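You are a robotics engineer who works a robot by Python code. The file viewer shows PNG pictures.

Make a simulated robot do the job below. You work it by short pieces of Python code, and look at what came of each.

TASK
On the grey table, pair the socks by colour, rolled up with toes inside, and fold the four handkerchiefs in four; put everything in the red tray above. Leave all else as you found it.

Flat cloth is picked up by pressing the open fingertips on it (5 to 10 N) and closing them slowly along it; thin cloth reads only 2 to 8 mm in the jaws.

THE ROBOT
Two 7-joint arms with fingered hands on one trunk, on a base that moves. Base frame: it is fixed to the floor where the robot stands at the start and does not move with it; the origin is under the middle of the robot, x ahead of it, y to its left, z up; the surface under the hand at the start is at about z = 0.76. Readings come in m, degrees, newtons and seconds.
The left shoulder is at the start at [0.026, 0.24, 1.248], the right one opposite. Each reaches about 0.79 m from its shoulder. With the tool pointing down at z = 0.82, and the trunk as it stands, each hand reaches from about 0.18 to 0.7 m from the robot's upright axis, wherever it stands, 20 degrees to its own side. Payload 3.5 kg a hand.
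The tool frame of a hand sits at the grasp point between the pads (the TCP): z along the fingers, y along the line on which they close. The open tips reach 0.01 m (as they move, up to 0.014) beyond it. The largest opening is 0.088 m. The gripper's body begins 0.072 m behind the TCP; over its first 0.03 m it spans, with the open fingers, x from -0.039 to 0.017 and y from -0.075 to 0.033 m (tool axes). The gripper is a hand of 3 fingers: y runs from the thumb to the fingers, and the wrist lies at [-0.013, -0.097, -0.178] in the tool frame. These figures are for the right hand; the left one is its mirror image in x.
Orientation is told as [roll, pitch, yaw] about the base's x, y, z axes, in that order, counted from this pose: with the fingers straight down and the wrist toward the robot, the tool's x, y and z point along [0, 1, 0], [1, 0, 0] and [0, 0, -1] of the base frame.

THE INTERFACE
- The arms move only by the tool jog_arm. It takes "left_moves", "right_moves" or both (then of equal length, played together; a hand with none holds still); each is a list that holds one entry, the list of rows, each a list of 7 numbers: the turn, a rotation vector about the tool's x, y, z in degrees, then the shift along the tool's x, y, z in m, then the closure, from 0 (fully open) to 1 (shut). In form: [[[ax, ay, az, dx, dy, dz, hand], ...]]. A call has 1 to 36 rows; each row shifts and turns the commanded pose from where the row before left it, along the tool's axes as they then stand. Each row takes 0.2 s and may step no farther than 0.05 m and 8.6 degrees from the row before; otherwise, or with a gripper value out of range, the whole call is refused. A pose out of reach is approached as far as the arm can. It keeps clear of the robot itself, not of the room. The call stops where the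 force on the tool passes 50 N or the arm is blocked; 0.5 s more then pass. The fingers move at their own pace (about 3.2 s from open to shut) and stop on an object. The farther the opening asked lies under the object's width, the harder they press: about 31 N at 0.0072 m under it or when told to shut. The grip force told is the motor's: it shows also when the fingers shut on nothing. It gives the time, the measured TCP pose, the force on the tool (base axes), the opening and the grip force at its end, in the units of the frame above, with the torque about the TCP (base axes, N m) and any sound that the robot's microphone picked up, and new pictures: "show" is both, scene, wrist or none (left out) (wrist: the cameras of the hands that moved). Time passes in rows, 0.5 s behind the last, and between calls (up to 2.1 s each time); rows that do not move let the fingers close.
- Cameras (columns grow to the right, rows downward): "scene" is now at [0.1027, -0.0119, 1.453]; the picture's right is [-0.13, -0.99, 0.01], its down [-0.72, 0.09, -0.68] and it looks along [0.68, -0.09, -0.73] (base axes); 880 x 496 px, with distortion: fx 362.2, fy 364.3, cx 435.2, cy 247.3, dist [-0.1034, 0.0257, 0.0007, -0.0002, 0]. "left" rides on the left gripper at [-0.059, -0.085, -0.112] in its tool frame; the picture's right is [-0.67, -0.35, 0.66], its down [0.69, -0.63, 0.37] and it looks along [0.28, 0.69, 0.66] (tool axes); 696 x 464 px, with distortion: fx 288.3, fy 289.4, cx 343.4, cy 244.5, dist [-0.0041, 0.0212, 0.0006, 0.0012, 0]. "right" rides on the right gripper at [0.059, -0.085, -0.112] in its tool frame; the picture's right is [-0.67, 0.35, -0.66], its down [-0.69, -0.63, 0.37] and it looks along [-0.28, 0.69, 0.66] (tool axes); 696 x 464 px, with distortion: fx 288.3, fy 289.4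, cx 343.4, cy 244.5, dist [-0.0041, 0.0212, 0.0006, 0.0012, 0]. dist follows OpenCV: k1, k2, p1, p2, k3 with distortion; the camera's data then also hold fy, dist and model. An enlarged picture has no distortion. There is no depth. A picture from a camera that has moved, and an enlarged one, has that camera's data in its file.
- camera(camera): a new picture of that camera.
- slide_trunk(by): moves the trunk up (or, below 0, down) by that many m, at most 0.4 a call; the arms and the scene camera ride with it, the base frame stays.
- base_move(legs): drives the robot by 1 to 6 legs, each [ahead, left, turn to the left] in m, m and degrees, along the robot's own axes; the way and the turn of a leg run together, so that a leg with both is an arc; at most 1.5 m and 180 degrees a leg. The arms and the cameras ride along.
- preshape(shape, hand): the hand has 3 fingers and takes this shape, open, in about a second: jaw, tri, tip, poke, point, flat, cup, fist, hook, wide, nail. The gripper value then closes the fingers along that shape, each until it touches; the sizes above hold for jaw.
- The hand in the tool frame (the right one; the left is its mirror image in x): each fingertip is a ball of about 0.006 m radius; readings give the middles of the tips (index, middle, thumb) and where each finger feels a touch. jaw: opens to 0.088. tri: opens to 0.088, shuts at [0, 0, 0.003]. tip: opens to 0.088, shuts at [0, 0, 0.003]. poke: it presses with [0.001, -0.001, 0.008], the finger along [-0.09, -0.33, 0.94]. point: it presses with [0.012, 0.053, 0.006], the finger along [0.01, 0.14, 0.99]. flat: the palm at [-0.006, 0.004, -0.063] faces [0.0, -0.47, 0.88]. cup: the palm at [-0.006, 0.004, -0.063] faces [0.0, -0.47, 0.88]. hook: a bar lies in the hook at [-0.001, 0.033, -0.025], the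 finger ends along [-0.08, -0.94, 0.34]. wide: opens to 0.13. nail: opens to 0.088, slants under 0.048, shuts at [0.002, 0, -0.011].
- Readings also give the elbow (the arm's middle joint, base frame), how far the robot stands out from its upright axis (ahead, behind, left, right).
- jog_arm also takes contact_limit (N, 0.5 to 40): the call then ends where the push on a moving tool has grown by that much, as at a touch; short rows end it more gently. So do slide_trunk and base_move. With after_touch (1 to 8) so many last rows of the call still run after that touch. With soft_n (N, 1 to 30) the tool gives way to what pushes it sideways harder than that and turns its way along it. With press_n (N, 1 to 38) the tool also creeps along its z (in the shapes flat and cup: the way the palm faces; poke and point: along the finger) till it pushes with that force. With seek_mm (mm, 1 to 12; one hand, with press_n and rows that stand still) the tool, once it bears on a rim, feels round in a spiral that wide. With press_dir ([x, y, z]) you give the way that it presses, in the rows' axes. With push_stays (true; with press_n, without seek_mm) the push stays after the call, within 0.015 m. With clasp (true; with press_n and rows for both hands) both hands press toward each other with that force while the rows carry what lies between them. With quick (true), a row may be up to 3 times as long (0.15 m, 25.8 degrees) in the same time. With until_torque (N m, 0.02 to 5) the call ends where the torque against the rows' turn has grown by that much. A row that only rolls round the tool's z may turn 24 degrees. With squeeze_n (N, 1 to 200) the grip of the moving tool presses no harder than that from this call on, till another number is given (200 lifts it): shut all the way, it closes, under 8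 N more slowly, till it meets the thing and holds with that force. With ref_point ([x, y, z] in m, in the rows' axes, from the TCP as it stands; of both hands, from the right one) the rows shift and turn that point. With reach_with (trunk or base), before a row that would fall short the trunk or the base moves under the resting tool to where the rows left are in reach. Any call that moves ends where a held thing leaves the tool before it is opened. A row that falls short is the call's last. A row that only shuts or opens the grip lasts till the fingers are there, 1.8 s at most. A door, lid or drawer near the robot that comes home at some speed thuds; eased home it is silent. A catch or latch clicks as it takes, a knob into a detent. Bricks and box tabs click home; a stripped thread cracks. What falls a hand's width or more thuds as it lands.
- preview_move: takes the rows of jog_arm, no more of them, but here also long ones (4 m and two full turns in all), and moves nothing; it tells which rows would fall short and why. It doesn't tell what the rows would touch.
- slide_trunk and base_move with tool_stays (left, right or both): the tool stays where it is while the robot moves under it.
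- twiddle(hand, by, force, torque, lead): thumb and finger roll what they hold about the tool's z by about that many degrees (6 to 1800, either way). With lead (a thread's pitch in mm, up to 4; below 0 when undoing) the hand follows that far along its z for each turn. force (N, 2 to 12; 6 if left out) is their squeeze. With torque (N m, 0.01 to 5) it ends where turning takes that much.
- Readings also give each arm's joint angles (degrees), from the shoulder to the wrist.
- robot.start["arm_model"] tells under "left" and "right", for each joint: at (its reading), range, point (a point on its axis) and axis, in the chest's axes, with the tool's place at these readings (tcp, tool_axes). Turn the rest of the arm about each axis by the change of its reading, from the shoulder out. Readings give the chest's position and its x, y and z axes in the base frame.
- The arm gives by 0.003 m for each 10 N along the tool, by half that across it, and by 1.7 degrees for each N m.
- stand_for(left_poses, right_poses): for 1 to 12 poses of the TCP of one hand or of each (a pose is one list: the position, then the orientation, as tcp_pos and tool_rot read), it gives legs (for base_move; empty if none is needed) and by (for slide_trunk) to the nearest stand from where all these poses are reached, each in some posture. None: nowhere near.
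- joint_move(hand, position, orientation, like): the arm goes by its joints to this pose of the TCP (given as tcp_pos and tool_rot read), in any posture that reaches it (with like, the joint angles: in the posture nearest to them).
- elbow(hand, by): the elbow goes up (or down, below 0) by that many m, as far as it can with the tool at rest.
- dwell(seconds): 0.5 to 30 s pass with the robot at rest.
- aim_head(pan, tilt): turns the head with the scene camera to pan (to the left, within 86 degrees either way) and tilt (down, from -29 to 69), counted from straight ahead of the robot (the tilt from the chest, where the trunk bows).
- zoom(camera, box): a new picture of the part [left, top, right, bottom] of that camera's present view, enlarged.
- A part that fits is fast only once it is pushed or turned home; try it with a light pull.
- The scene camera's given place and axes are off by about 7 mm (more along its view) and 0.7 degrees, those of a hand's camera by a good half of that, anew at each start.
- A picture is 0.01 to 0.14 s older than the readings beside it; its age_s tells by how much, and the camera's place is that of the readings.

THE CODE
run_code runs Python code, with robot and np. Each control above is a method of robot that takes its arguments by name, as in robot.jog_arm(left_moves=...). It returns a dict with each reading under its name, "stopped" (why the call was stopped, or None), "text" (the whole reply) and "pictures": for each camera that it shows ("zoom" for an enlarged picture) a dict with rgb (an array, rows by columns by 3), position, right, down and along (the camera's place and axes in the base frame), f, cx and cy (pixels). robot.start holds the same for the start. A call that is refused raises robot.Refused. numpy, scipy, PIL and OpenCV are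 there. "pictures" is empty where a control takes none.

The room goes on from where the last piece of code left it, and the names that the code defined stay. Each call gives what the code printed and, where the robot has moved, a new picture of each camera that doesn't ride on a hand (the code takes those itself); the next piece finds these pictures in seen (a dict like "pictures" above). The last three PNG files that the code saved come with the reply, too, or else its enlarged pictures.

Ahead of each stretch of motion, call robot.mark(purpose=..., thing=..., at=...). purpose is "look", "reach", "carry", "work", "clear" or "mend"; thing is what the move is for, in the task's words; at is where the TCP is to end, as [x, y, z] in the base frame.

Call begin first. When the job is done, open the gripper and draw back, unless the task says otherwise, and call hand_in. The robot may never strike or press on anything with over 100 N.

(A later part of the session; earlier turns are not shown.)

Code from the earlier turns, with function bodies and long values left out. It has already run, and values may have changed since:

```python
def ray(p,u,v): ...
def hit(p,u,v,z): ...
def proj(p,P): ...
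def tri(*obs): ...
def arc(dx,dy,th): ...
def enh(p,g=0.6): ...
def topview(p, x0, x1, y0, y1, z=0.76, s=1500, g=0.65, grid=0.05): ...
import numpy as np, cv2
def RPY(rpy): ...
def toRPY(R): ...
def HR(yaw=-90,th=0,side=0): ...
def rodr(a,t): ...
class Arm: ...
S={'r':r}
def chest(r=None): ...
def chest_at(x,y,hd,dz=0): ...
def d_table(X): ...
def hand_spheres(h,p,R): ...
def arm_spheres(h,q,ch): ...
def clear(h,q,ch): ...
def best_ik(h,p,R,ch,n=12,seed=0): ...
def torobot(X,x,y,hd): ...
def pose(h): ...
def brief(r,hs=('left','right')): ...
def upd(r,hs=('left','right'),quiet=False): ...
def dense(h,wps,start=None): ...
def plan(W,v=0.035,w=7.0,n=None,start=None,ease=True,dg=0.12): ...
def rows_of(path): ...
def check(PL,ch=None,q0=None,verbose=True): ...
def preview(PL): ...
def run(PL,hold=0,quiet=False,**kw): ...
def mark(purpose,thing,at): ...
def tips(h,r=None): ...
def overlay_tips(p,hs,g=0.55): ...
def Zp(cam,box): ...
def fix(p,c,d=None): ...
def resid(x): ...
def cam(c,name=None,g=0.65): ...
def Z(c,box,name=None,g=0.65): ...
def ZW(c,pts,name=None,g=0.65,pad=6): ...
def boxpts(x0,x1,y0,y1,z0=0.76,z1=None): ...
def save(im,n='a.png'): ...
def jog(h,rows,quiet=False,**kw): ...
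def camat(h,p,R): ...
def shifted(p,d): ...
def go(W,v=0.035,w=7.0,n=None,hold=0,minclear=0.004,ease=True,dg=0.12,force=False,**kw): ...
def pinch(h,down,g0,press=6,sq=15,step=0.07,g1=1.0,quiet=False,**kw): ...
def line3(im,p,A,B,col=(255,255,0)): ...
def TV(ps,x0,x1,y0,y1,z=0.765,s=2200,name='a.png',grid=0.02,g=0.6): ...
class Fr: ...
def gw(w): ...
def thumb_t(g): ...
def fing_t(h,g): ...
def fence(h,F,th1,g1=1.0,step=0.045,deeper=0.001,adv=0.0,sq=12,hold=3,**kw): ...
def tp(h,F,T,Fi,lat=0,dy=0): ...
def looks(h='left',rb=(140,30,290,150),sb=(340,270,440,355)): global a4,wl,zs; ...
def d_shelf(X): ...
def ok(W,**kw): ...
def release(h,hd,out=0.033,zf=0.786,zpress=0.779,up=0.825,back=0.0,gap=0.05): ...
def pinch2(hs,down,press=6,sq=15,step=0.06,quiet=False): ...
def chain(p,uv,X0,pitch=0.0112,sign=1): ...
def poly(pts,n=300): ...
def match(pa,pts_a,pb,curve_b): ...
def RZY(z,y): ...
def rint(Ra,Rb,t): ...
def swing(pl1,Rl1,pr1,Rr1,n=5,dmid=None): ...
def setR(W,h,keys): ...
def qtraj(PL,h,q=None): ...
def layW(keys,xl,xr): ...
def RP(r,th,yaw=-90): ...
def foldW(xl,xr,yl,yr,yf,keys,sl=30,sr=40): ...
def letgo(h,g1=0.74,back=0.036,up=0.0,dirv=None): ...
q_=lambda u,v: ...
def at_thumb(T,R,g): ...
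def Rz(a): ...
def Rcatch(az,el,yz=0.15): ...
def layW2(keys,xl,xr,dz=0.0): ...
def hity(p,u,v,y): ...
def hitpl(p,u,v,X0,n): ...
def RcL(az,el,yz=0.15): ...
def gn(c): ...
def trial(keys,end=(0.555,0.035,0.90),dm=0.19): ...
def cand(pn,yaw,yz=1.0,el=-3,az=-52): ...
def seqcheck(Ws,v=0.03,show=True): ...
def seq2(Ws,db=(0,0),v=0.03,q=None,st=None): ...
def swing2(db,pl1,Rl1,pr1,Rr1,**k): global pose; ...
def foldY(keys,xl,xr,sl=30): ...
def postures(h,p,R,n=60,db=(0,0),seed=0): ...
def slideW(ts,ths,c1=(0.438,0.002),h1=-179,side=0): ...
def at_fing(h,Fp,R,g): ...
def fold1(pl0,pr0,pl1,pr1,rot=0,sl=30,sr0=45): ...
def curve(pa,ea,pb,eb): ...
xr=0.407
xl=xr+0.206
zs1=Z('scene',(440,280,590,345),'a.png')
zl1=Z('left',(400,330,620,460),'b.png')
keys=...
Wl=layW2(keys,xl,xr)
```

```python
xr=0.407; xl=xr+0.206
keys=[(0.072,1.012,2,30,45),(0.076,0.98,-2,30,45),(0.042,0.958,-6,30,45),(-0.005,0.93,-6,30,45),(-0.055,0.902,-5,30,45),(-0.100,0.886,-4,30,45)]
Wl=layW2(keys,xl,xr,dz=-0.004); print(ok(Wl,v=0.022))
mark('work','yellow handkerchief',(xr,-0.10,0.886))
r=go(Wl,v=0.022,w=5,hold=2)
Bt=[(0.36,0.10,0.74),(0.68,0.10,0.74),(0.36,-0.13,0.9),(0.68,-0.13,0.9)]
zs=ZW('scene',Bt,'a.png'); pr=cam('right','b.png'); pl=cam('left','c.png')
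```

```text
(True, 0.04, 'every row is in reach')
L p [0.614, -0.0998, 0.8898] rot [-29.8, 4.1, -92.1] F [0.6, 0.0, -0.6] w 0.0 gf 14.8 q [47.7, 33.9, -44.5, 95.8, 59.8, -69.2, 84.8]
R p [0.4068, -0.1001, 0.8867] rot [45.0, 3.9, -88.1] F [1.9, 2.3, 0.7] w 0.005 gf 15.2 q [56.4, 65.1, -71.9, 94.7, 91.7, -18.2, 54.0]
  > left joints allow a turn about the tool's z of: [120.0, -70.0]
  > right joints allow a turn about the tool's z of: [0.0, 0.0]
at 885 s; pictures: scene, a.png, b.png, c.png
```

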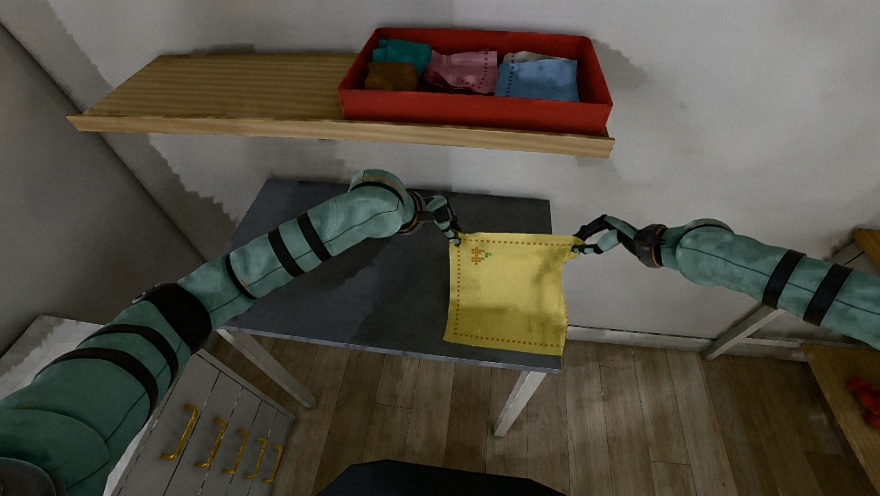

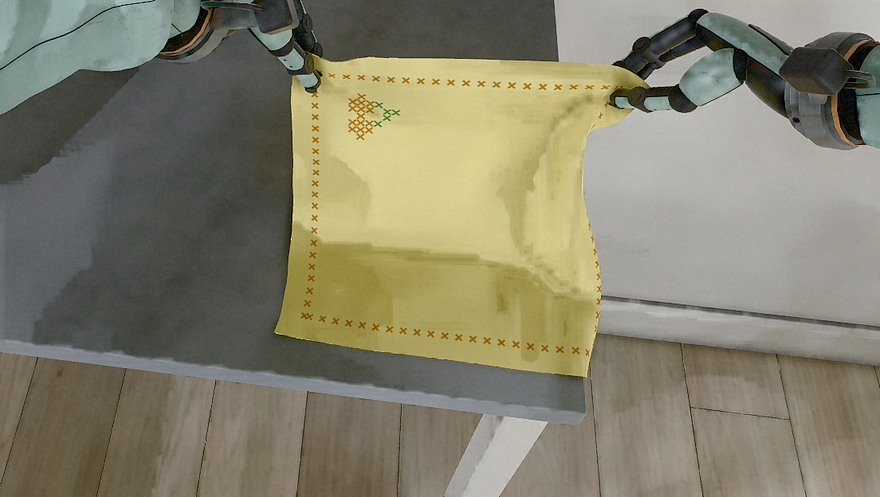

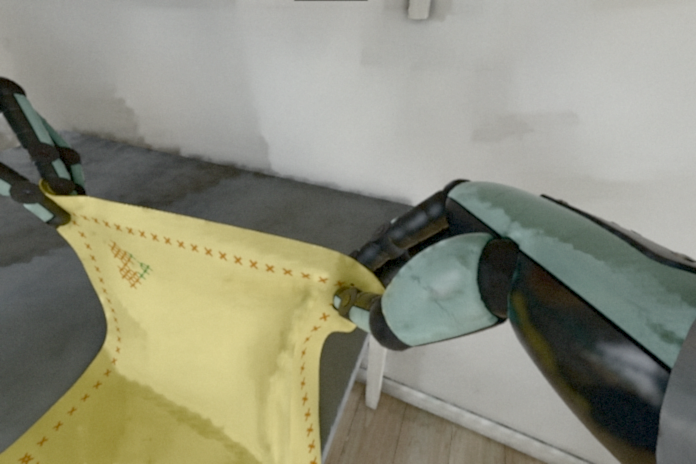

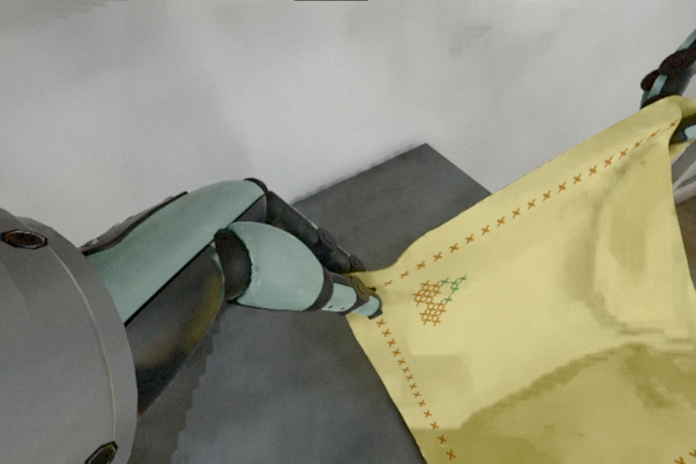

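```python
zs=Z('scene',(520,280,610,375),'a.png'); zr=Z('right',(250,330,400,464),'b.png'); zs2=Z('scene',(435,310,520,360),'c.png')
print(S['r']['right_joint angles'],S['r']['right_elbow'])
```

```text
[56.4, 65.1, -71.9, 94.7, 91.7, -18.2, 54.0] [0.11, 0.198, 1.125]
at 885 s; pictures: a.png, b.png, c.png
```

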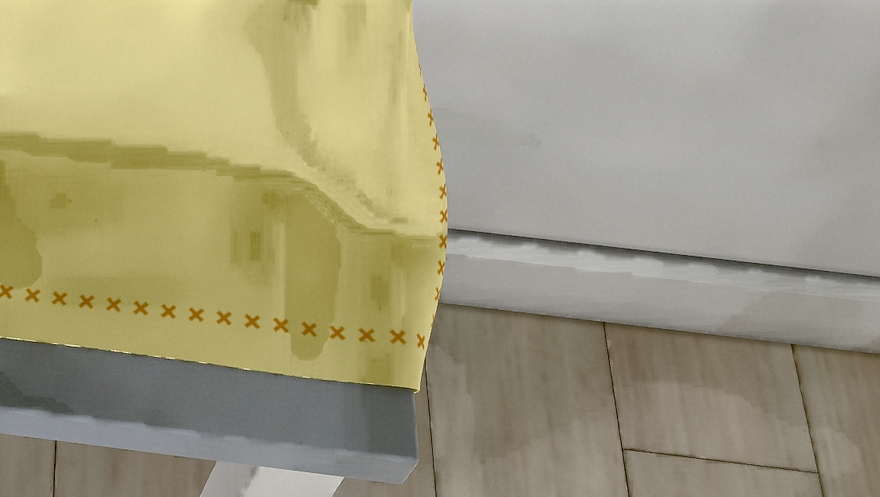

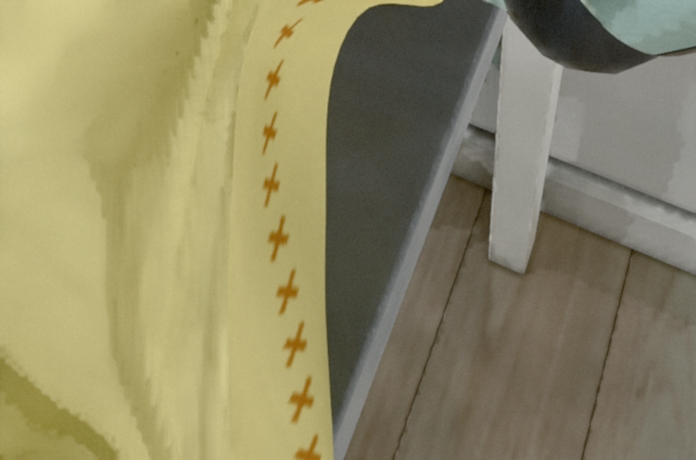

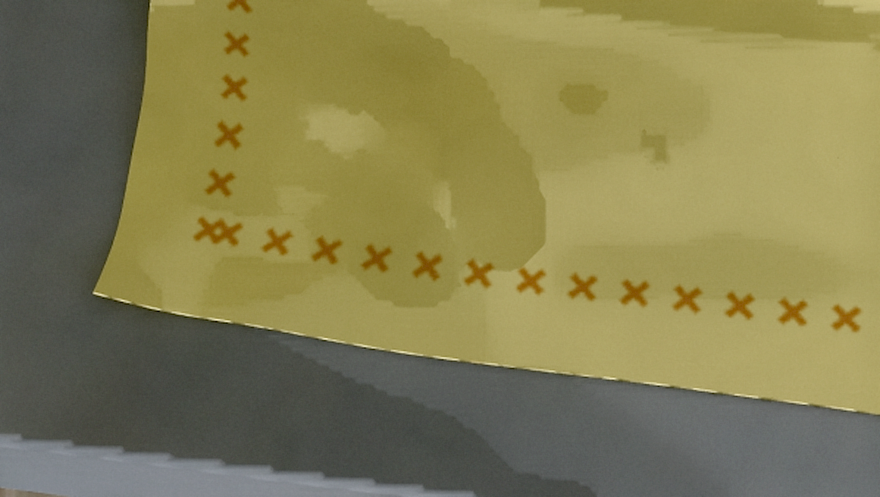

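```python
print('BL',hit(zs2,217,231,0.762).round(4),'tip',hit(zs2,93,293,0.762).round(4),'s12',hit(zs2,847,318,0.762).round(4),'side4',hit(zs2,236,44,0.762).round(4))
for uv in ((60,299),(252,321),(309,329),(337,333),(367,335),(398,337),(421,341)): print(uv,hit(zs,*uv,0.762).round(4))
print('table corner',hit(zs,417,458,0.76).round(4),'table side',hit(zs,414,395,0.76).round(4),'front',hit(zs,100,421,0.76).round(4),hit(zs2,0,435,0.76).round(4))
```

```text
BL [0.6019 0.0243 0.762 ] tip [0.6237 0.0397 0.762 ] s12 [0.4839 0.0265 0.762 ] side4 [ 0.6023 -0.0155  0.762 ]
(60, 299) [0.5325 0.0267 0.762 ]
(252, 321) [0.4642 0.0263 0.762 ]
(309, 329) [0.4442 0.0267 0.762 ]
(337, 333) [0.4345 0.0269 0.762 ]
(367, 335) [0.424  0.0263 0.762 ]
(398, 337) [0.4132 0.0257 0.762 ]
(421, 341) [0.4052 0.0261 0.762 ]
table corner [0.4094 0.068  0.76  ] table side [0.4087 0.0456 0.76  ] front [0.5169 0.0692 0.76  ] [0.6373 0.0685 0.76  ]
at 885 s; pictures: none, as the robot has not moved
```

```python
Wm={'left':[((xl+0.010,-0.082,0.912),RP(-30,-4,-92),None),((xl+0.021,-0.088,0.910),RP(-30,-4,-92),None)],
    'right':[((xr+0.010,-0.082,0.908),RP(45,-4,-88),None),((xr+0.021,-0.088,0.906),RP(45,-4,-88),None)]}
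print(ok(Wm,v=0.01))
mark('work','yellow handkerchief',(xr+0.021,-0.088,0.906))
r=go(Wm,v=0.01,w=5,hold=1)
zs=Z('scene',(430,280,600,375),'a.png'); pr=cam('right','b.png')
```

```text
(True, 0.04, 'every row is in reach')
L p [0.634, -0.088, 0.9098] rot [-29.8, 4.1, -92.1] F [-0.7, -0.2, -0.2] w 0.0 gf 15.0 q [46.8, 38.3, -42.7, 101.8, 63.2, -72.2, 86.7]
R p [0.4276, -0.0889, 0.9062] rot [45.0, 3.9, -88.1] F [0.4, 1.9, 1.4] w 0.005 gf 14.9 q [57.9, 66.1, -71.5, 100.7, 77.1, -20.8, 72.2]
  > left joints allow a turn about the tool's z of: [140.0, -70.0]
  > right joints allow a turn about the tool's z of: [120.0, 0.0]
at 888 s; pictures: scene, a.png, b.png
```

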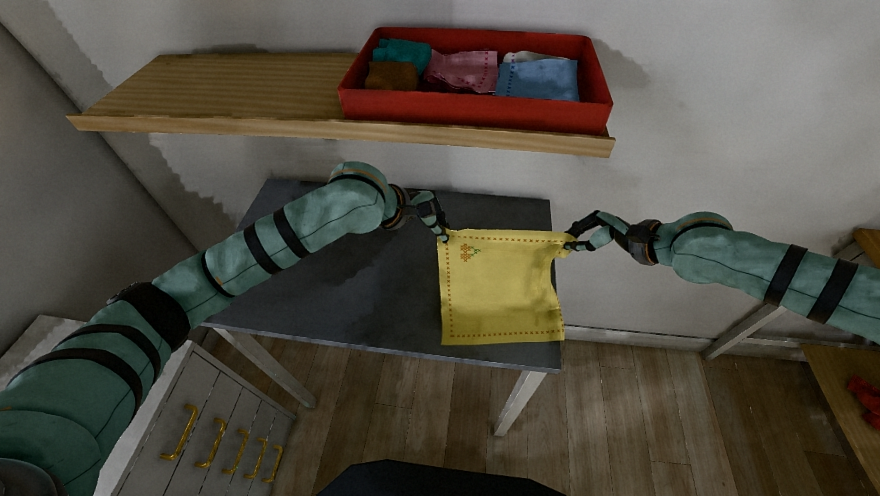

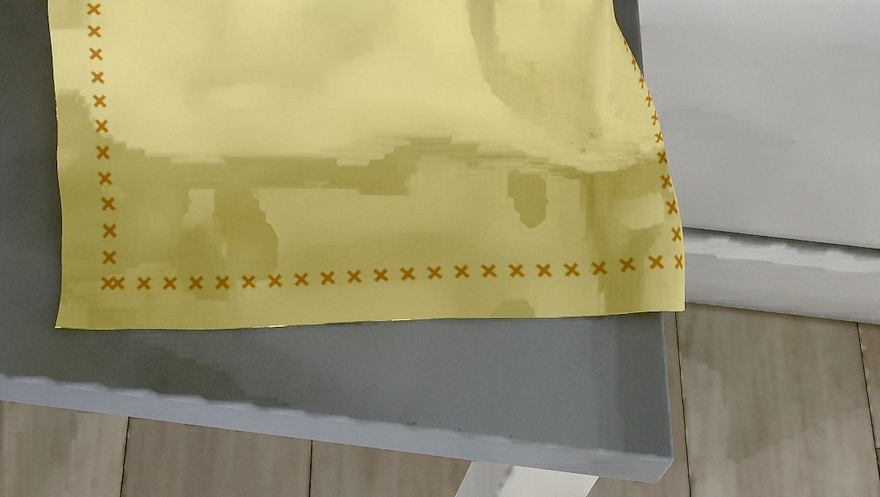

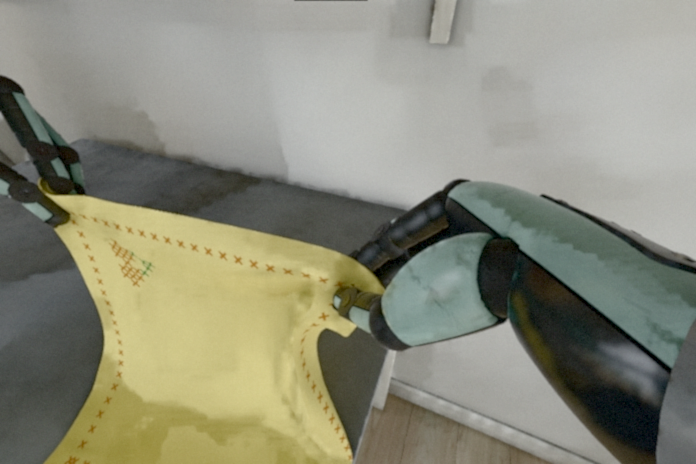

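```python
for k,uv in {'BL':(113,283),'BLtip':(56,328),'mid':(407,274),'b19':(627,264),'b20':(655,262),'BR':(679,262),'R3':(666,181),'R5':(659,137),'L4':(105,178)}.items(): print(k,hit(zs,*uv,0.762).round(4))
zs2=Z('scene',(535,285,585,355),'a.png')
```

```text
BL [0.6064 0.0301 0.762 ]
BLtip [0.6249 0.0499 0.762 ]
mid [0.5001 0.0127 0.762 ]
b19 [ 0.4205 -0.0016  0.762 ]
b20 [ 0.4103 -0.0038  0.762 ]
BR [ 0.4016 -0.0049  0.762 ]
R3 [ 0.4037 -0.0379  0.762 ]
R5 [ 0.4049 -0.0566  0.762 ]
L4 [ 0.614 -0.012  0.762]
at 888 s; pictures: a.png
```

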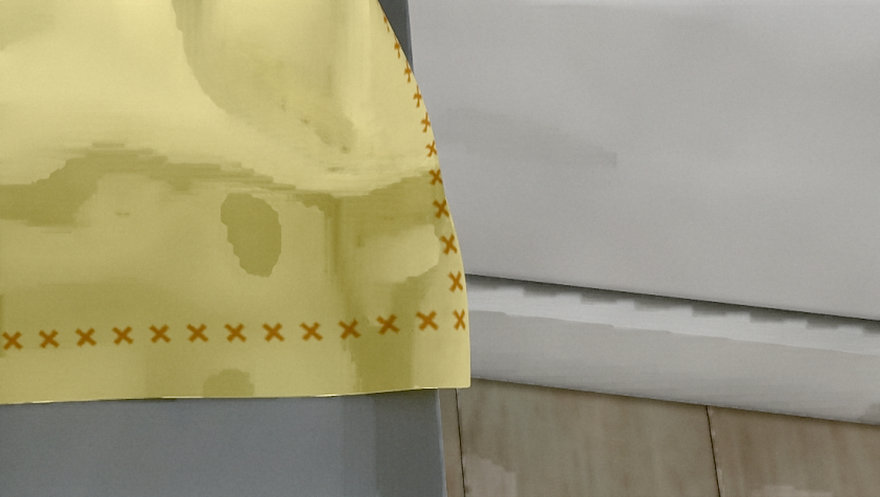

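```python
Wm={'left':[((0.627,-0.100,0.896),RP(-30,-4,-92),None),((0.621,-0.110,0.884),RP(-30,-4,-92),None)],
    'right':[((0.421,-0.100,0.893),RP(45,-4,-88),None),((0.415,-0.110,0.882),RP(45,-4,-88),None)]}
print(ok(Wm,v=0.01))
mark('work','yellow handkerchief',(0.415,-0.110,0.882))
r=go(Wm,v=0.01,w=5,hold=1)
zs=Z('scene',(430,280,600,375),'a.png'); pr=cam('right','b.png')
```

```text
(True, 0.033, 'every row is in reach')
L p [0.621, -0.1103, 0.8846] rot [-30.2, 3.7, -91.7] F [-2.2, -2.2, -2.2] w 0.0 gf 14.9 q [47.5, 33.8, -43.9, 93.4, 59.7, -66.9, 82.2]
R p [0.4149, -0.1097, 0.8819] rot [45.0, 3.9, -88.1] F [1.5, 1.8, 2.1] w 0.005 gf 15.0 q [58.4, 62.9, -74.0, 92.0, 92.6, -17.3, 53.3]
  > left joints allow a turn about the tool's z of: [110.0, -80.0]
  > right joints allow a turn about the tool's z of: [0.0, 0.0]
at 890 s; pictures: scene, a.png, b.png
```

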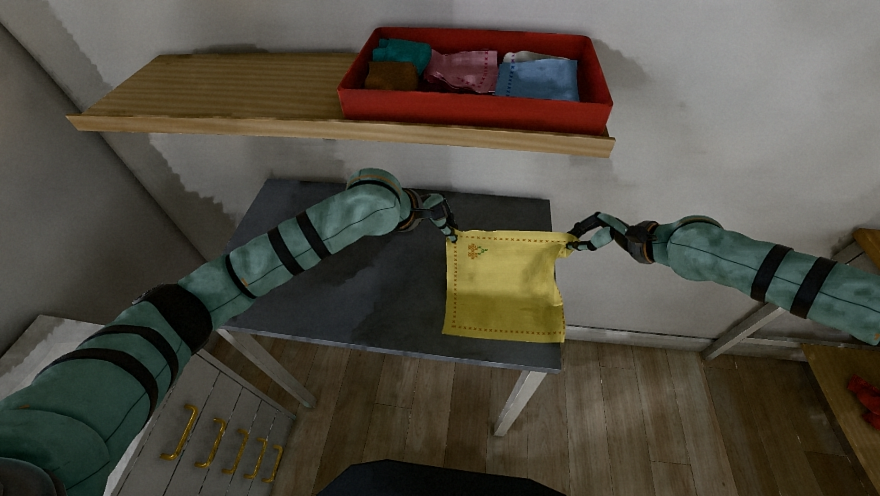

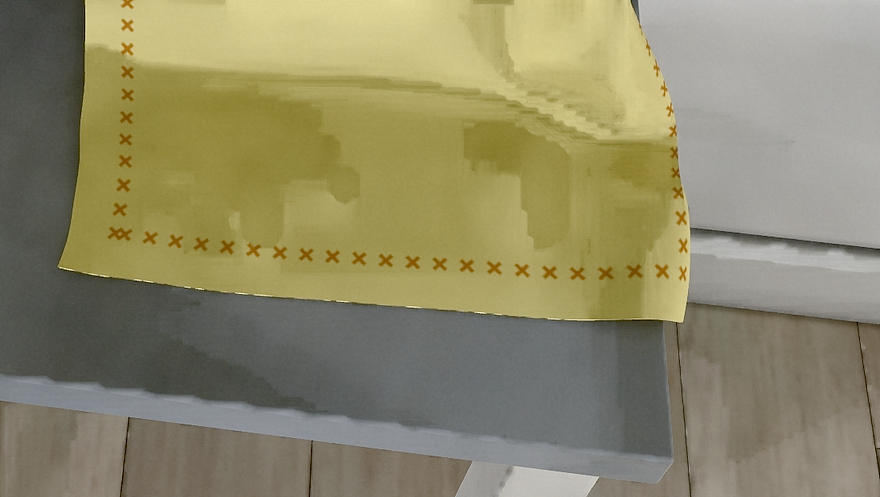

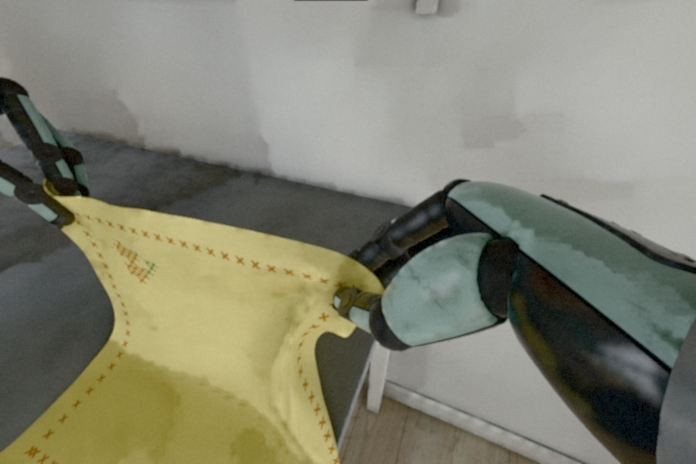

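```python
Pn={}
for k,uv in {'BL':(120,234),'mid':(413,263),'b17':(578,274),'b20':(662,271),'BR':(683,273),'R3':(679,193),'R5':(674,152),'L4':(125,140)}.items(): Pn[k]=hit(zs,*uv,0.762); print(k,Pn[k].round(4))
d=Pn['BL']-Pn['b17']; ang=np.degrees(np.arctan2(d[1],d[0])); print('angle',ang)
d=d/np.linalg.norm(d); nb=np.array([d[1],-d[0],0])
pl1=Pn['BL']+0.004*nb; pr1=Pn['BL']-0.205*d+0.007*nb
pl0=pose('left')[0]*[1,1,1]; pr0=pose('right')[0]
pl0=np.array([0.612,-0.102]); pr0=np.array([0.407,-0.106])
print(pl1.round(4),pr1.round(4))
Wf=fold1(pl0,pr0,pl1,pr1,rot=ang)
print(ok(Wf,v=0.02)); seq2([{h:[Wf[h][i]] for h in Wf} for i in range(7)])
```

```text
BL [0.6059 0.0101 0.762 ]
mid [0.498  0.0078 0.762 ]
b17 [0.4384 0.0045 0.762 ]
b20 [ 0.4081 -0.0007  0.762 ]
BR [ 0.4006 -0.0008  0.762 ]
R3 [ 0.3994 -0.0335  0.762 ]
R5 [ 0.3998 -0.0509  0.762 ]
L4 [ 0.6082 -0.0294  0.762 ]
angle 1.935274886983886
[0.6061 0.0061 0.762 ] [ 0.4013 -0.0038  0.762 ]
(True, 0.014, 'every row is in reach')
 l [ 45  32 -45  93  54 -64  82] st2 e0.000 c0.034 r [ 56  63 -73  92  94 -15  48] st2 e0.000 c0.078
 l [ 39  32 -45 100  40 -60  85] st5 e0.000 c0.053 r [ 44  62 -62  97  64 -13  63] st11 e0.000 c0.094
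 l [ 28  30 -44 108  18 -56  87] st8 e0.000 c0.095 r [ 24  57 -43 103  43 -13  64] st9 e0.000 c0.113
 l [ 18  27 -44 110  -5 -46  89] st8 e0.000 c0.086 r [ 12  50 -34 104  29  -6  56] st5 e0.000 c0.090
 l [  9  22 -43 106 -28 -35  92] st8 e0.000 c0.053 r [  5  44 -32 101  20   4  48] st4 e0.000 c0.061
 l [  3  16 -39 101 -49 -24  97] st8 e0.000 c0.025 r [  3  41 -31  96  15  13  42] st3 e0.000 c0.039
 l [  1  14 -38  99 -55 -21  99] st3 e0.000 c0.014 r [  3  40 -32  94  14  15  41] st1 e0.000 c0.031
at 890 s; pictures: scene
```

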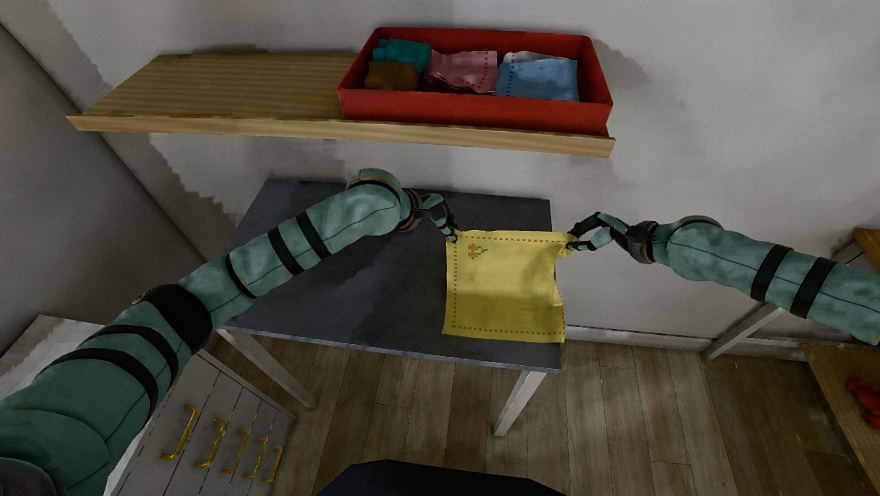

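```python
mark('work','yellow handkerchief',Wf['right'][-1][0])
r=go(Wf,v=0.018,w=5,hold=1)
zs=Z('scene',(420,250,610,375),'a.png'); pr=cam('right','b.png'); pl=cam('left','c.png')
```

```text
L p [0.6062, 0.0075, 0.785] rot [-30.0, -38.0, -88.3] F [-1.5, -0.1, -0.7] w 0.0 gf 14.3 q [1.0, 14.6, -37.8, 99.2, -53.9, -20.6, 98.5]
R p [0.4015, -0.0026, 0.7853] rot [40.0, -37.7, -87.5] F [0.7, -0.1, 3.2] w 0.0046 gf 14.9 q [3.1, 40.6, -32.7, 94.4, 14.5, 15.0, 41.5]
  > left joints allow a turn about the tool's z of: [290.0, -40.0]
  > right joints allow a turn about the tool's z of: [70.0, -240.0]
at 893 s; pictures: scene, a.png, b.png, c.png
```

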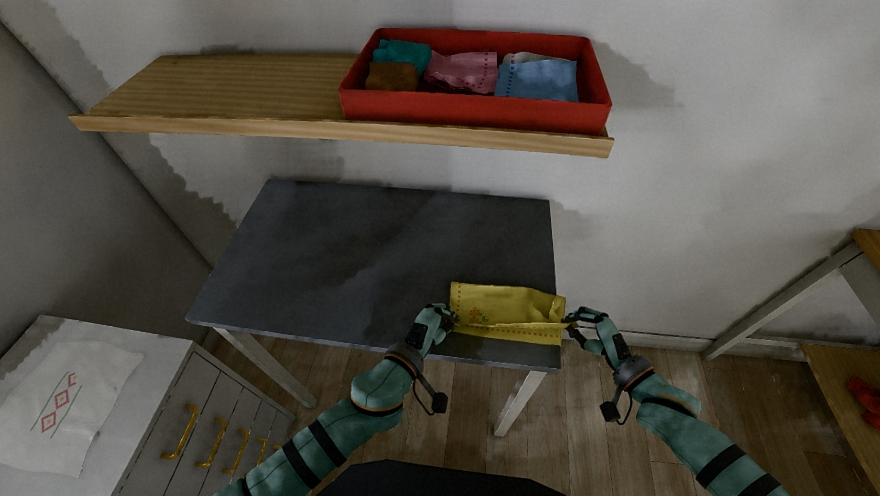

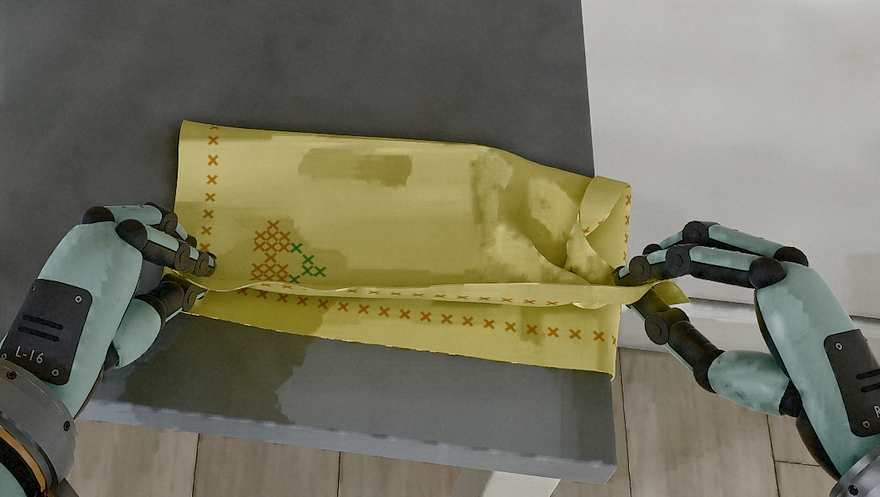

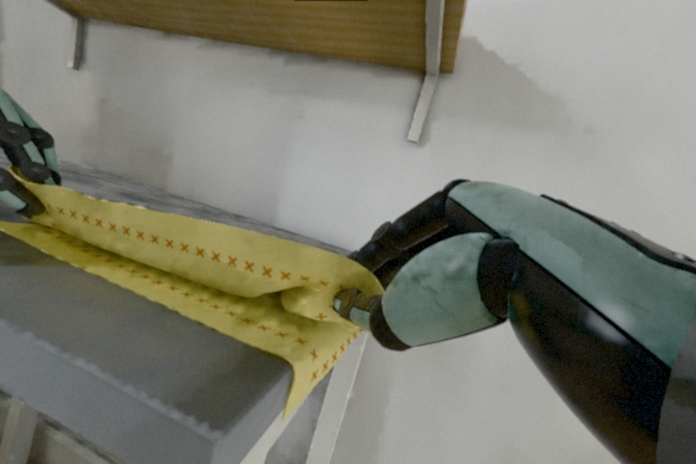

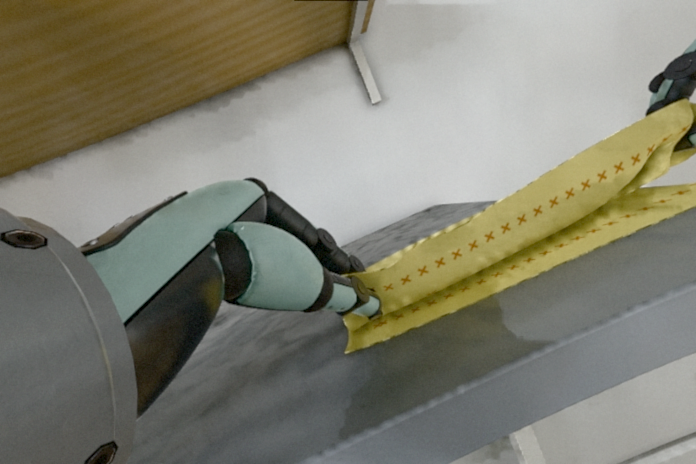

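```python
Wu={'left':[],'right':[]}
for y_,z_,th_,sr_ in ((-0.012,0.812,34,30),(-0.04,0.845,24,17),(-0.07,0.872,12,7),(-0.092,0.886,5,3)):
    Wu['left'].append(((0.608,y_+0.004,z_),RP(-30,th_,-90),None)); Wu['right'].append(((0.403,y_-0.004,z_),RP(sr_,th_,-88),None))
print(ok(Wu,v=0.018)); seq2([{h:[Wu[h][i]] for h in Wu} for i in range(4)])
mark('mend','yellow handkerchief',Wu['right'][-1][0])
r=go(Wu,v=0.018,w=5,hold=2)
zs=Z('scene',(420,220,620,375),'a.png'); pr=cam('right','b.png'); pl=cam('left','c.png')
```

```text
(True, 0.014, 'every row is in reach')
 l [ 10  23 -43 104 -30 -32  93] st10 e0.000 c0.014 r [  0  35 -24 106  17 -10  42] st10 e0.000 c0.031
 l [ 22  28 -45 109   1 -48  89] st12 e0.000 c0.045 r [  7  30 -20 114  23 -49  51] st15 e0.000 c0.053
 l [ 34  31 -44 107  28 -61  89] st11 e0.000 c0.089 r [ 21  27 -20 112  35 -81  59] st13 e0.000 c0.096
 l [ 41  31 -43 102  43 -66  88] st5 e0.000 c0.082 r [ 30  25 -19 106  44 -95  61] st5 e0.000 c0.065
L p [0.6086, -0.089, 0.8861] rot [-30.0, -4.8, -89.8] F [-0.9, -0.8, -1.9] w 0.0 gf 15.1 q [40.2, 31.0, -42.4, 102.2, 42.9, -67.4, 87.8]
R p [0.4029, -0.0958, 0.8865] rot [3.1, -5.2, -88.4] F [1.2, 1.6, -1.0] w 0.005 gf 14.1 q [29.6, 25.4, -19.1, 106.9, 43.8, -95.8, 61.6]
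  > left joints allow a turn about the tool's z of: [40.0, -90.0]
  > right joints allow a turn about the tool's z of: [80.0, -280.0]
at 896 s; pictures: scene, a.png, b.png, c.png
```

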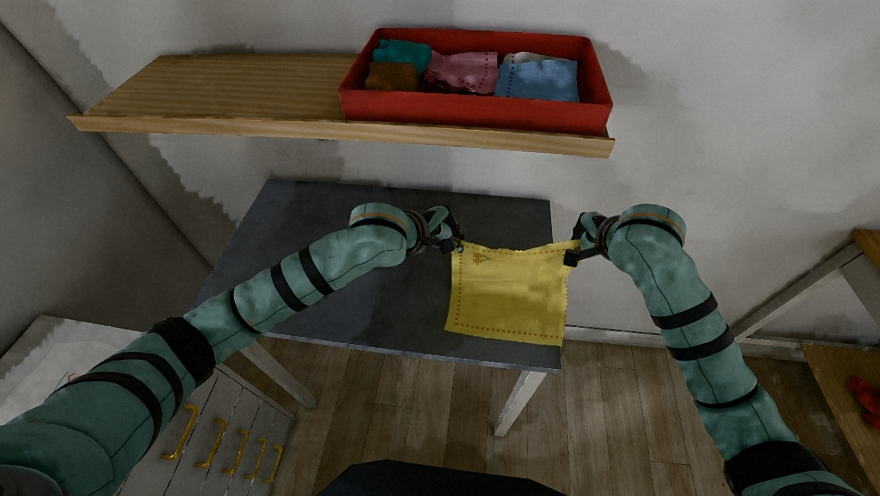

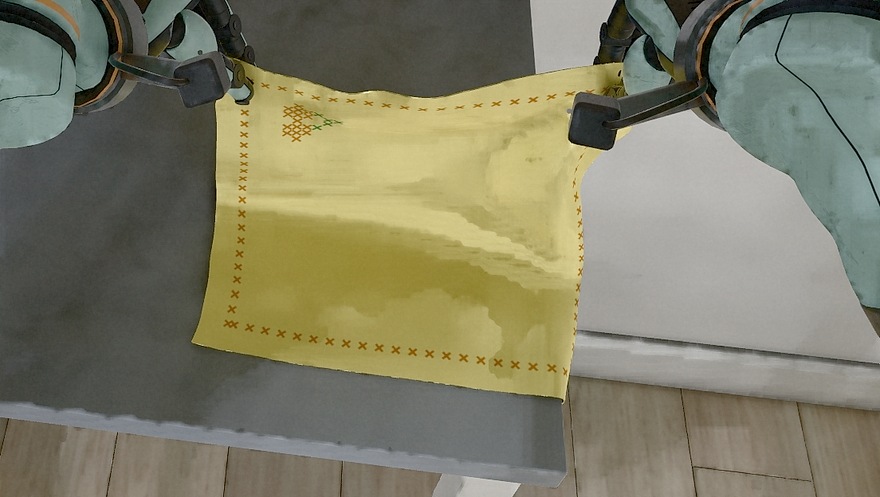

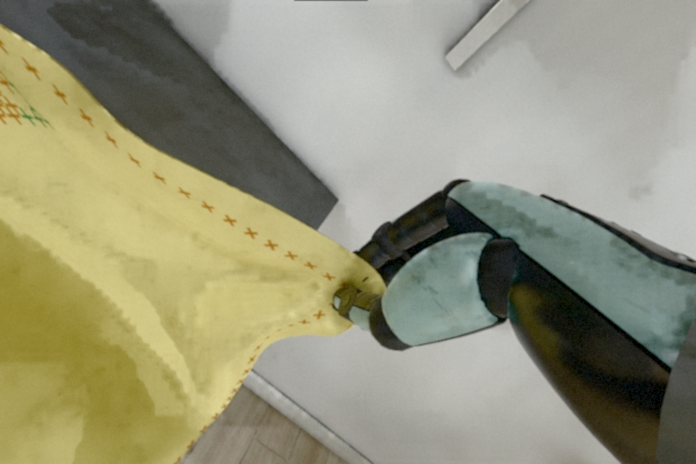

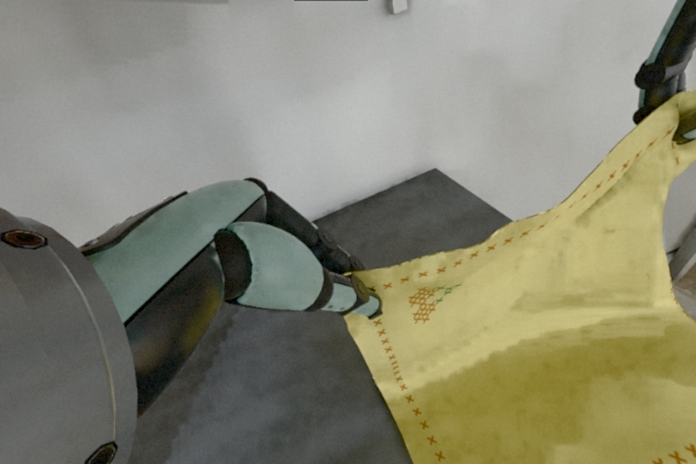

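```python
p_now,R_now=pose('right'); p_old=np.array([0.4015,-0.0026,0.7853]); R_old=RPY([40.0,-37.7,-87.5]); Mx=R_old@R_now.T
po=dict(pr); po['position']=p_old+Mx@(np.array(pr['position'])-p_now)
for k in ('right','down','along'): po[k]=Mx@np.array(pr[k])
print(np.round(po['position'],3))
for uv in ((250,346),(280,358),(292,365),(293,385),(285,418)): print(uv,hity(po,*uv,0.018).round(4))
for uv in ((303,343),(314,356),(315,373)): print('st',uv,hity(po,*uv,0.0).round(4))
print('table corner',hity(po,218,435,0.068).round(4), 'edge',hit(po,288,368,0.76).round(4))
zs=Z('scene',(530,230,600,360),'a.png'); zl=Z('left',(600,80,696,340),'b.png')
```

```text
[0.371 0.136 0.83 ]
(250, 346) [0.4325 0.018  0.7549]
(280, 358) [0.4162 0.018  0.7557]
(292, 365) [0.4097 0.018  0.755 ]
(293, 385) [0.4067 0.018  0.7462]
(285, 418) [0.4061 0.018  0.7296]
st (303, 343) [0.413  0.     0.7572]
st (314, 356) [0.4054 0.     0.7531]
st (315, 373) [0.4025 0.     0.7448]
table corner [0.4092 0.068  0.7578] edge [0.4074 0.029  0.76  ]
at 896 s; pictures: a.png, b.png
```

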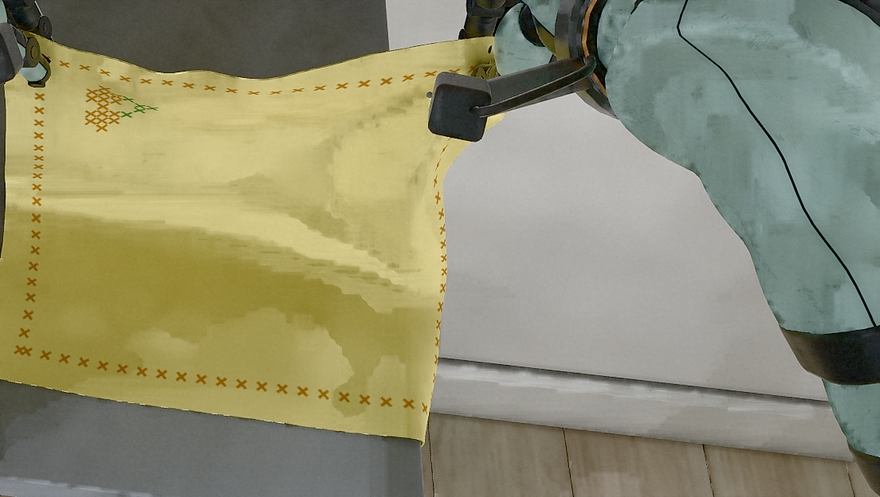

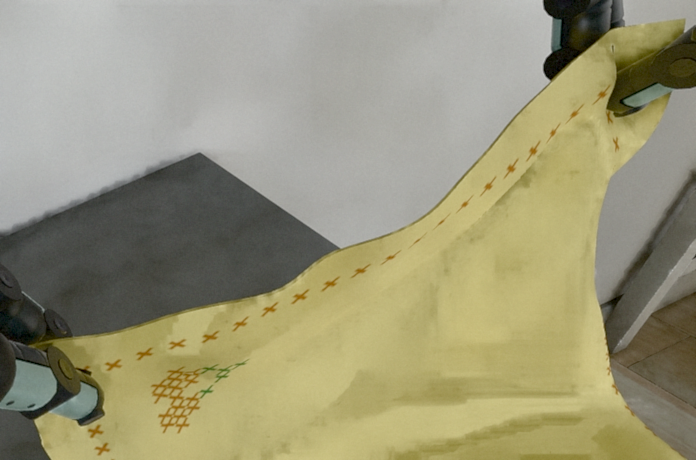

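```python
Wu={'left':[],'right':[]}
for y_,z_,th_,dx in ((-0.06,0.922,4,0.003),(-0.03,0.953,2,0.010),(-0.018,0.968,0,0.018)):
    Wu['left'].append(((0.609+dx,y_,z_+0.002),RP(-28,th_,-90),None)); Wu['right'].append(((0.401+dx,y_,z_),RP(6,th_,-88),None))
print(ok(Wu,v=0.018))
mark('mend','yellow handkerchief',Wu['right'][-1][0])
r=go(Wu,v=0.018,w=5,hold=3)
zs=Z('scene',(420,230,620,375),'a.png'); pr=cam('right','b.png'); pl=cam('left','c.png')
```

```text
(True, 0.063, 'every row is in reach')
L p [0.6271, -0.0179, 0.9698] rot [-28.1, -0.2, -90.4] F [-0.3, -1.0, -1.9] w 0.0 gf 14.6 q [42.8, 38.4, -37.7, 124.1, 62.5, -94.3, 104.5]
R p [0.4198, -0.0188, 0.9673] rot [5.6, 0.0, -87.9] F [0.9, 1.0, 0.4] w 0.005 gf 15.3 q [31.2, 22.2, -13.1, 126.5, 70.1, -134.7, 84.7]
  > left joints allow a turn about the tool's z of: [310.0, -40.0]
  > right joints allow a turn about the tool's z of: [20.0, -150.0]
at 898 s; pictures: scene, a.png, b.png, c.png
```

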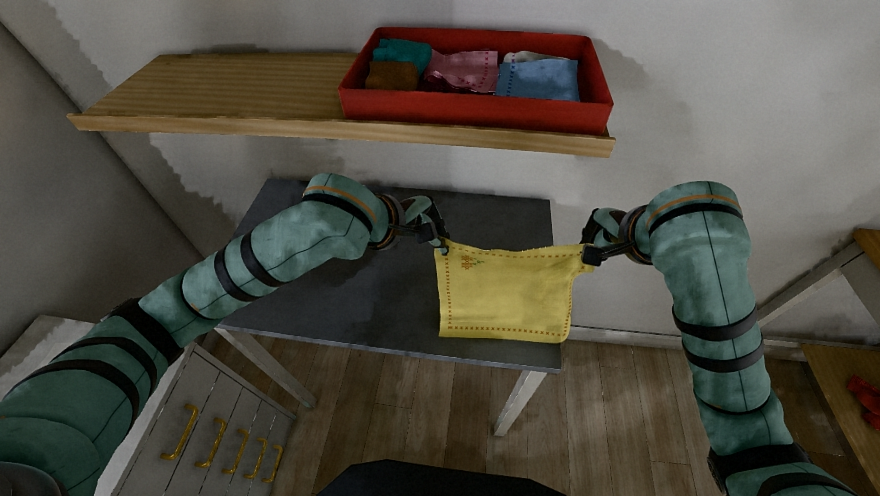

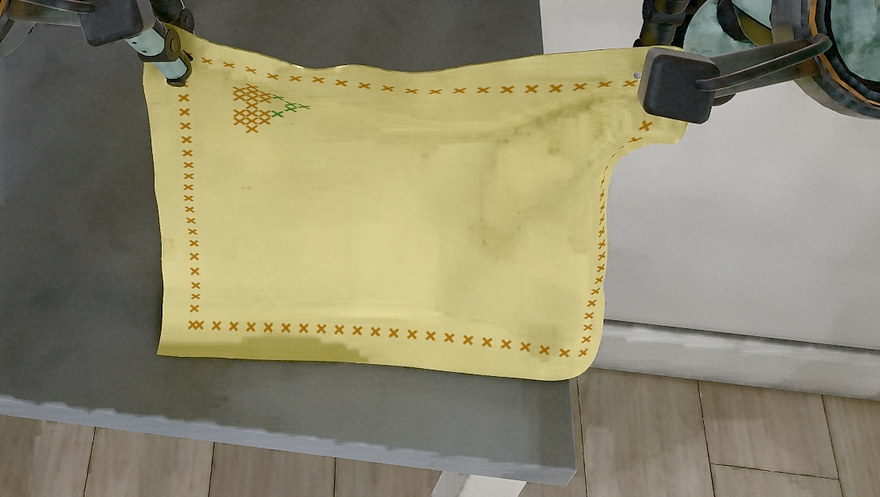

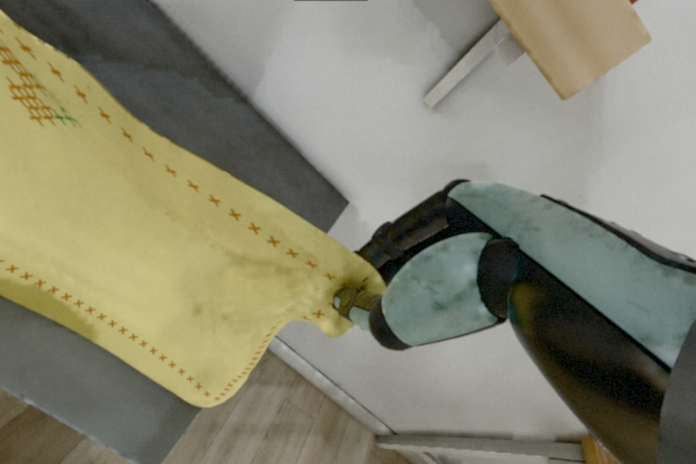

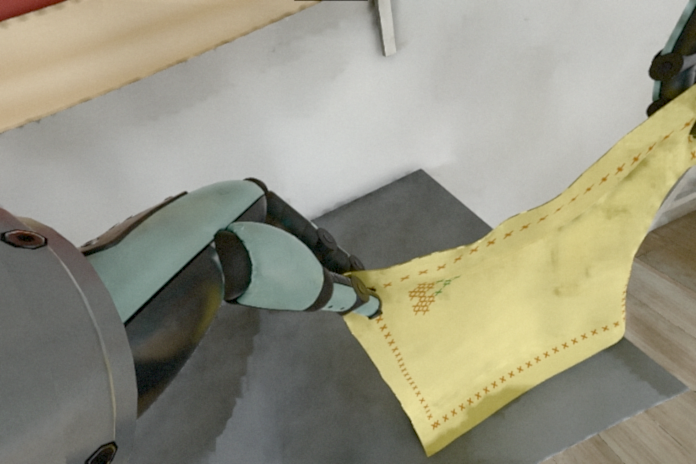

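```python
zr=Z('right',(170,240,370,420),'a.png'); zs=Z('scene',(540,240,610,350),'b.png'); zs2=Z('scene',(430,300,580,350),'c.png')
```

```text
at 898 s; pictures: a.png, b.png, c.png
```

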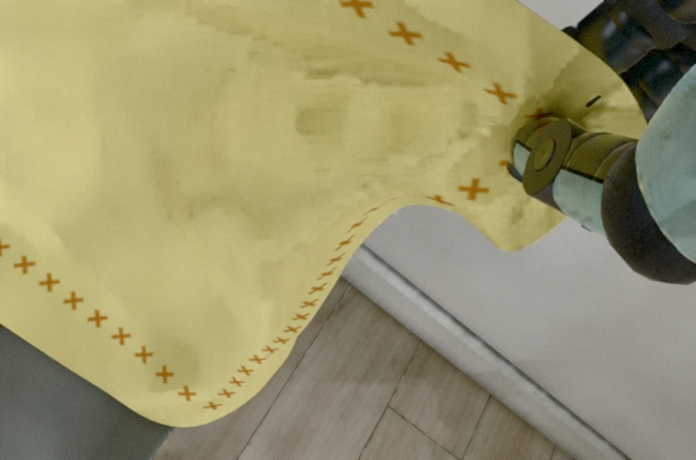

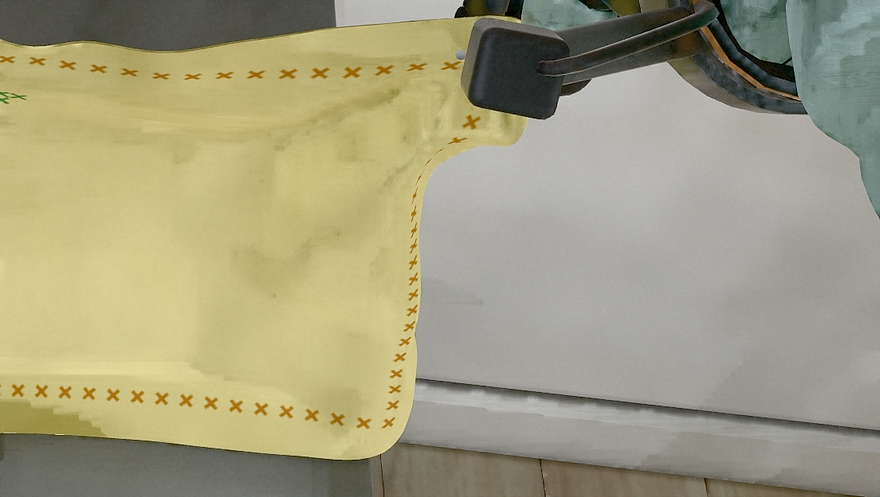

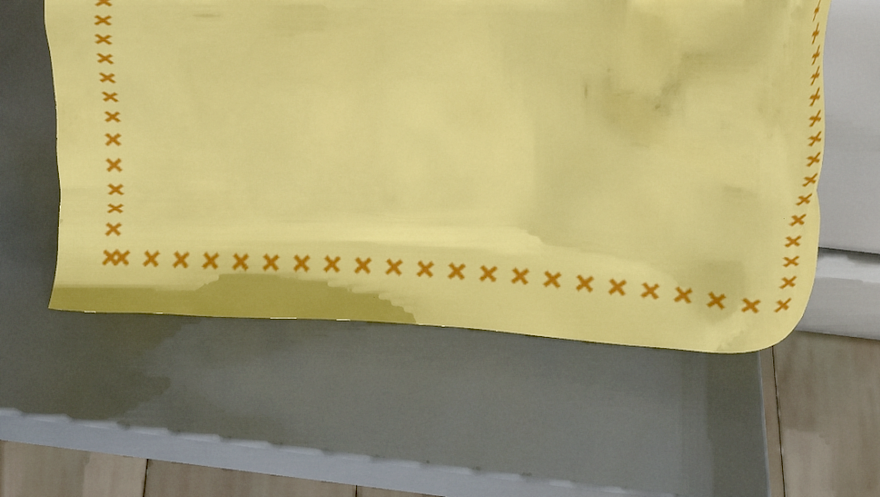

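```python
p,R=pose('right')
for k,(a,b) in {'t1':((500,93),(452,66)),'t2':((454,62),(417,67)),'t4':((356,6),(352,72)),'s2':((473,188),(471,122)),'s3':((440,200),(457,140)),'BR':((212,405),(389,423)),'b1':((187,393),(363,423)),'b5':((97,318),(261,409)),'u4':((258,359),(401,357)),'u8':((309,304),(413,295))}.items():
    X,e=tri((zr,*a),(zs,*b)); print(k,X.round(4),e,'tool',((X-p)@R).round(4))
print('BL',hit(zs2,116,258,0.766).round(4),'tip',hit(zs2,48,308,0.762).round(4),'edge mid',hit(zs2,420,325,0.762).round(4),'edge right',hit(zs2,720,352,0.762).round(4))
```

```text
t1 [ 0.4274 -0.033   0.9564] [0.001, 0.001] tool [0.006  0.0145 0.0115]
t2 [ 0.4407 -0.0271  0.9614] [0.001, 0.001] tool [0.0199 0.009  0.0079]
t4 [ 0.4629 -0.0195  0.9644] [0.0006, 0.0006] tool [0.0426 0.0023 0.0071]
s2 [ 0.4157 -0.024   0.9367] [0.0007, 0.0007] tool [-0.0072  0.0051  0.03  ]
s3 [ 0.4201 -0.0181  0.9337] [0.0007, 0.0007] tool [-0.003  -0.0007  0.0335]
BR [0.4045 0.0104 0.7768] [0.0003, 0.0003] tool [-0.0327 -0.0297  0.1882]
b1 [0.4143 0.0115 0.7761] [0.0006, 0.0006] tool [-0.023  -0.0305  0.1899]
b5 [0.454  0.0079 0.7707] [0.0004, 0.0004] tool [ 0.0157 -0.0254  0.1991]
u4 [ 0.4078 -0.001   0.8113] [0.0005, 0.0005] tool [-0.0265 -0.0182  0.1542]
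u8 [ 0.4082 -0.0167  0.8328] [0.0001, 0.0001] tool [-0.0246 -0.0025  0.1327]
BL [0.6127 0.0159 0.766 ] tip [0.6325 0.0341 0.762 ] edge mid [0.5146 0.0245 0.762 ] edge right [0.4213 0.0214 0.762 ]
at 898 s; pictures: none, as the robot has not moved
```

```python
Wu={'left':[],'right':[]}
for y_,z_,th_,dx,sr_ in ((-0.032,0.95,-2,0.020,2),(-0.06,0.917,-4,0.016,-4),(-0.092,0.884,-3,0.012,-8)):
    Wu['left'].append(((0.610+dx,y_+0.003,z_),RP(-26,th_,-90),None)); Wu['right'].append(((0.399+dx,y_-0.003,z_),RP(sr_,th_,-88),None))
print(ok(Wu,v=0.016)); seq2([Wu])
mark('work','yellow handkerchief',Wu['right'][-1][0])
r=go(Wu,v=0.016,w=5,hold=2)
zs=Z('scene',(420,220,620,375),'a.png'); pr=cam('right','b.png'); pl=cam('left','c.png')
```

```text
(True, 0.043, 'every row is in reach')
 l [ 44  31 -41  99  55 -77  87] st6 e0.000 c0.057 r [  38   24  -26  101   49 -112   68] st6 e0.000 c0.043
L p [0.6223, -0.0885, 0.8841] rot [-26.0, 3.4, -89.8] F [0.9, -1.1, -2.3] w 0.0 gf 15.3 q [44.0, 31.5, -41.3, 99.6, 55.4, -77.6, 88.0]
R p [0.4108, -0.0946, 0.8839] rot [-7.5, 3.0, -88.1] F [1.8, 0.8, 0.3] w 0.005 gf 15.0 q [37.8, 24.2, -25.2, 101.3, 49.4, -112.6, 68.6]
  > left joints allow a turn about the tool's z of: [140.0, -70.0]
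  > right joints allow a turn about the tool's z of: [90.0, -140.0]
at 901 s; pictures: scene, a.png, b.png, c.png
```

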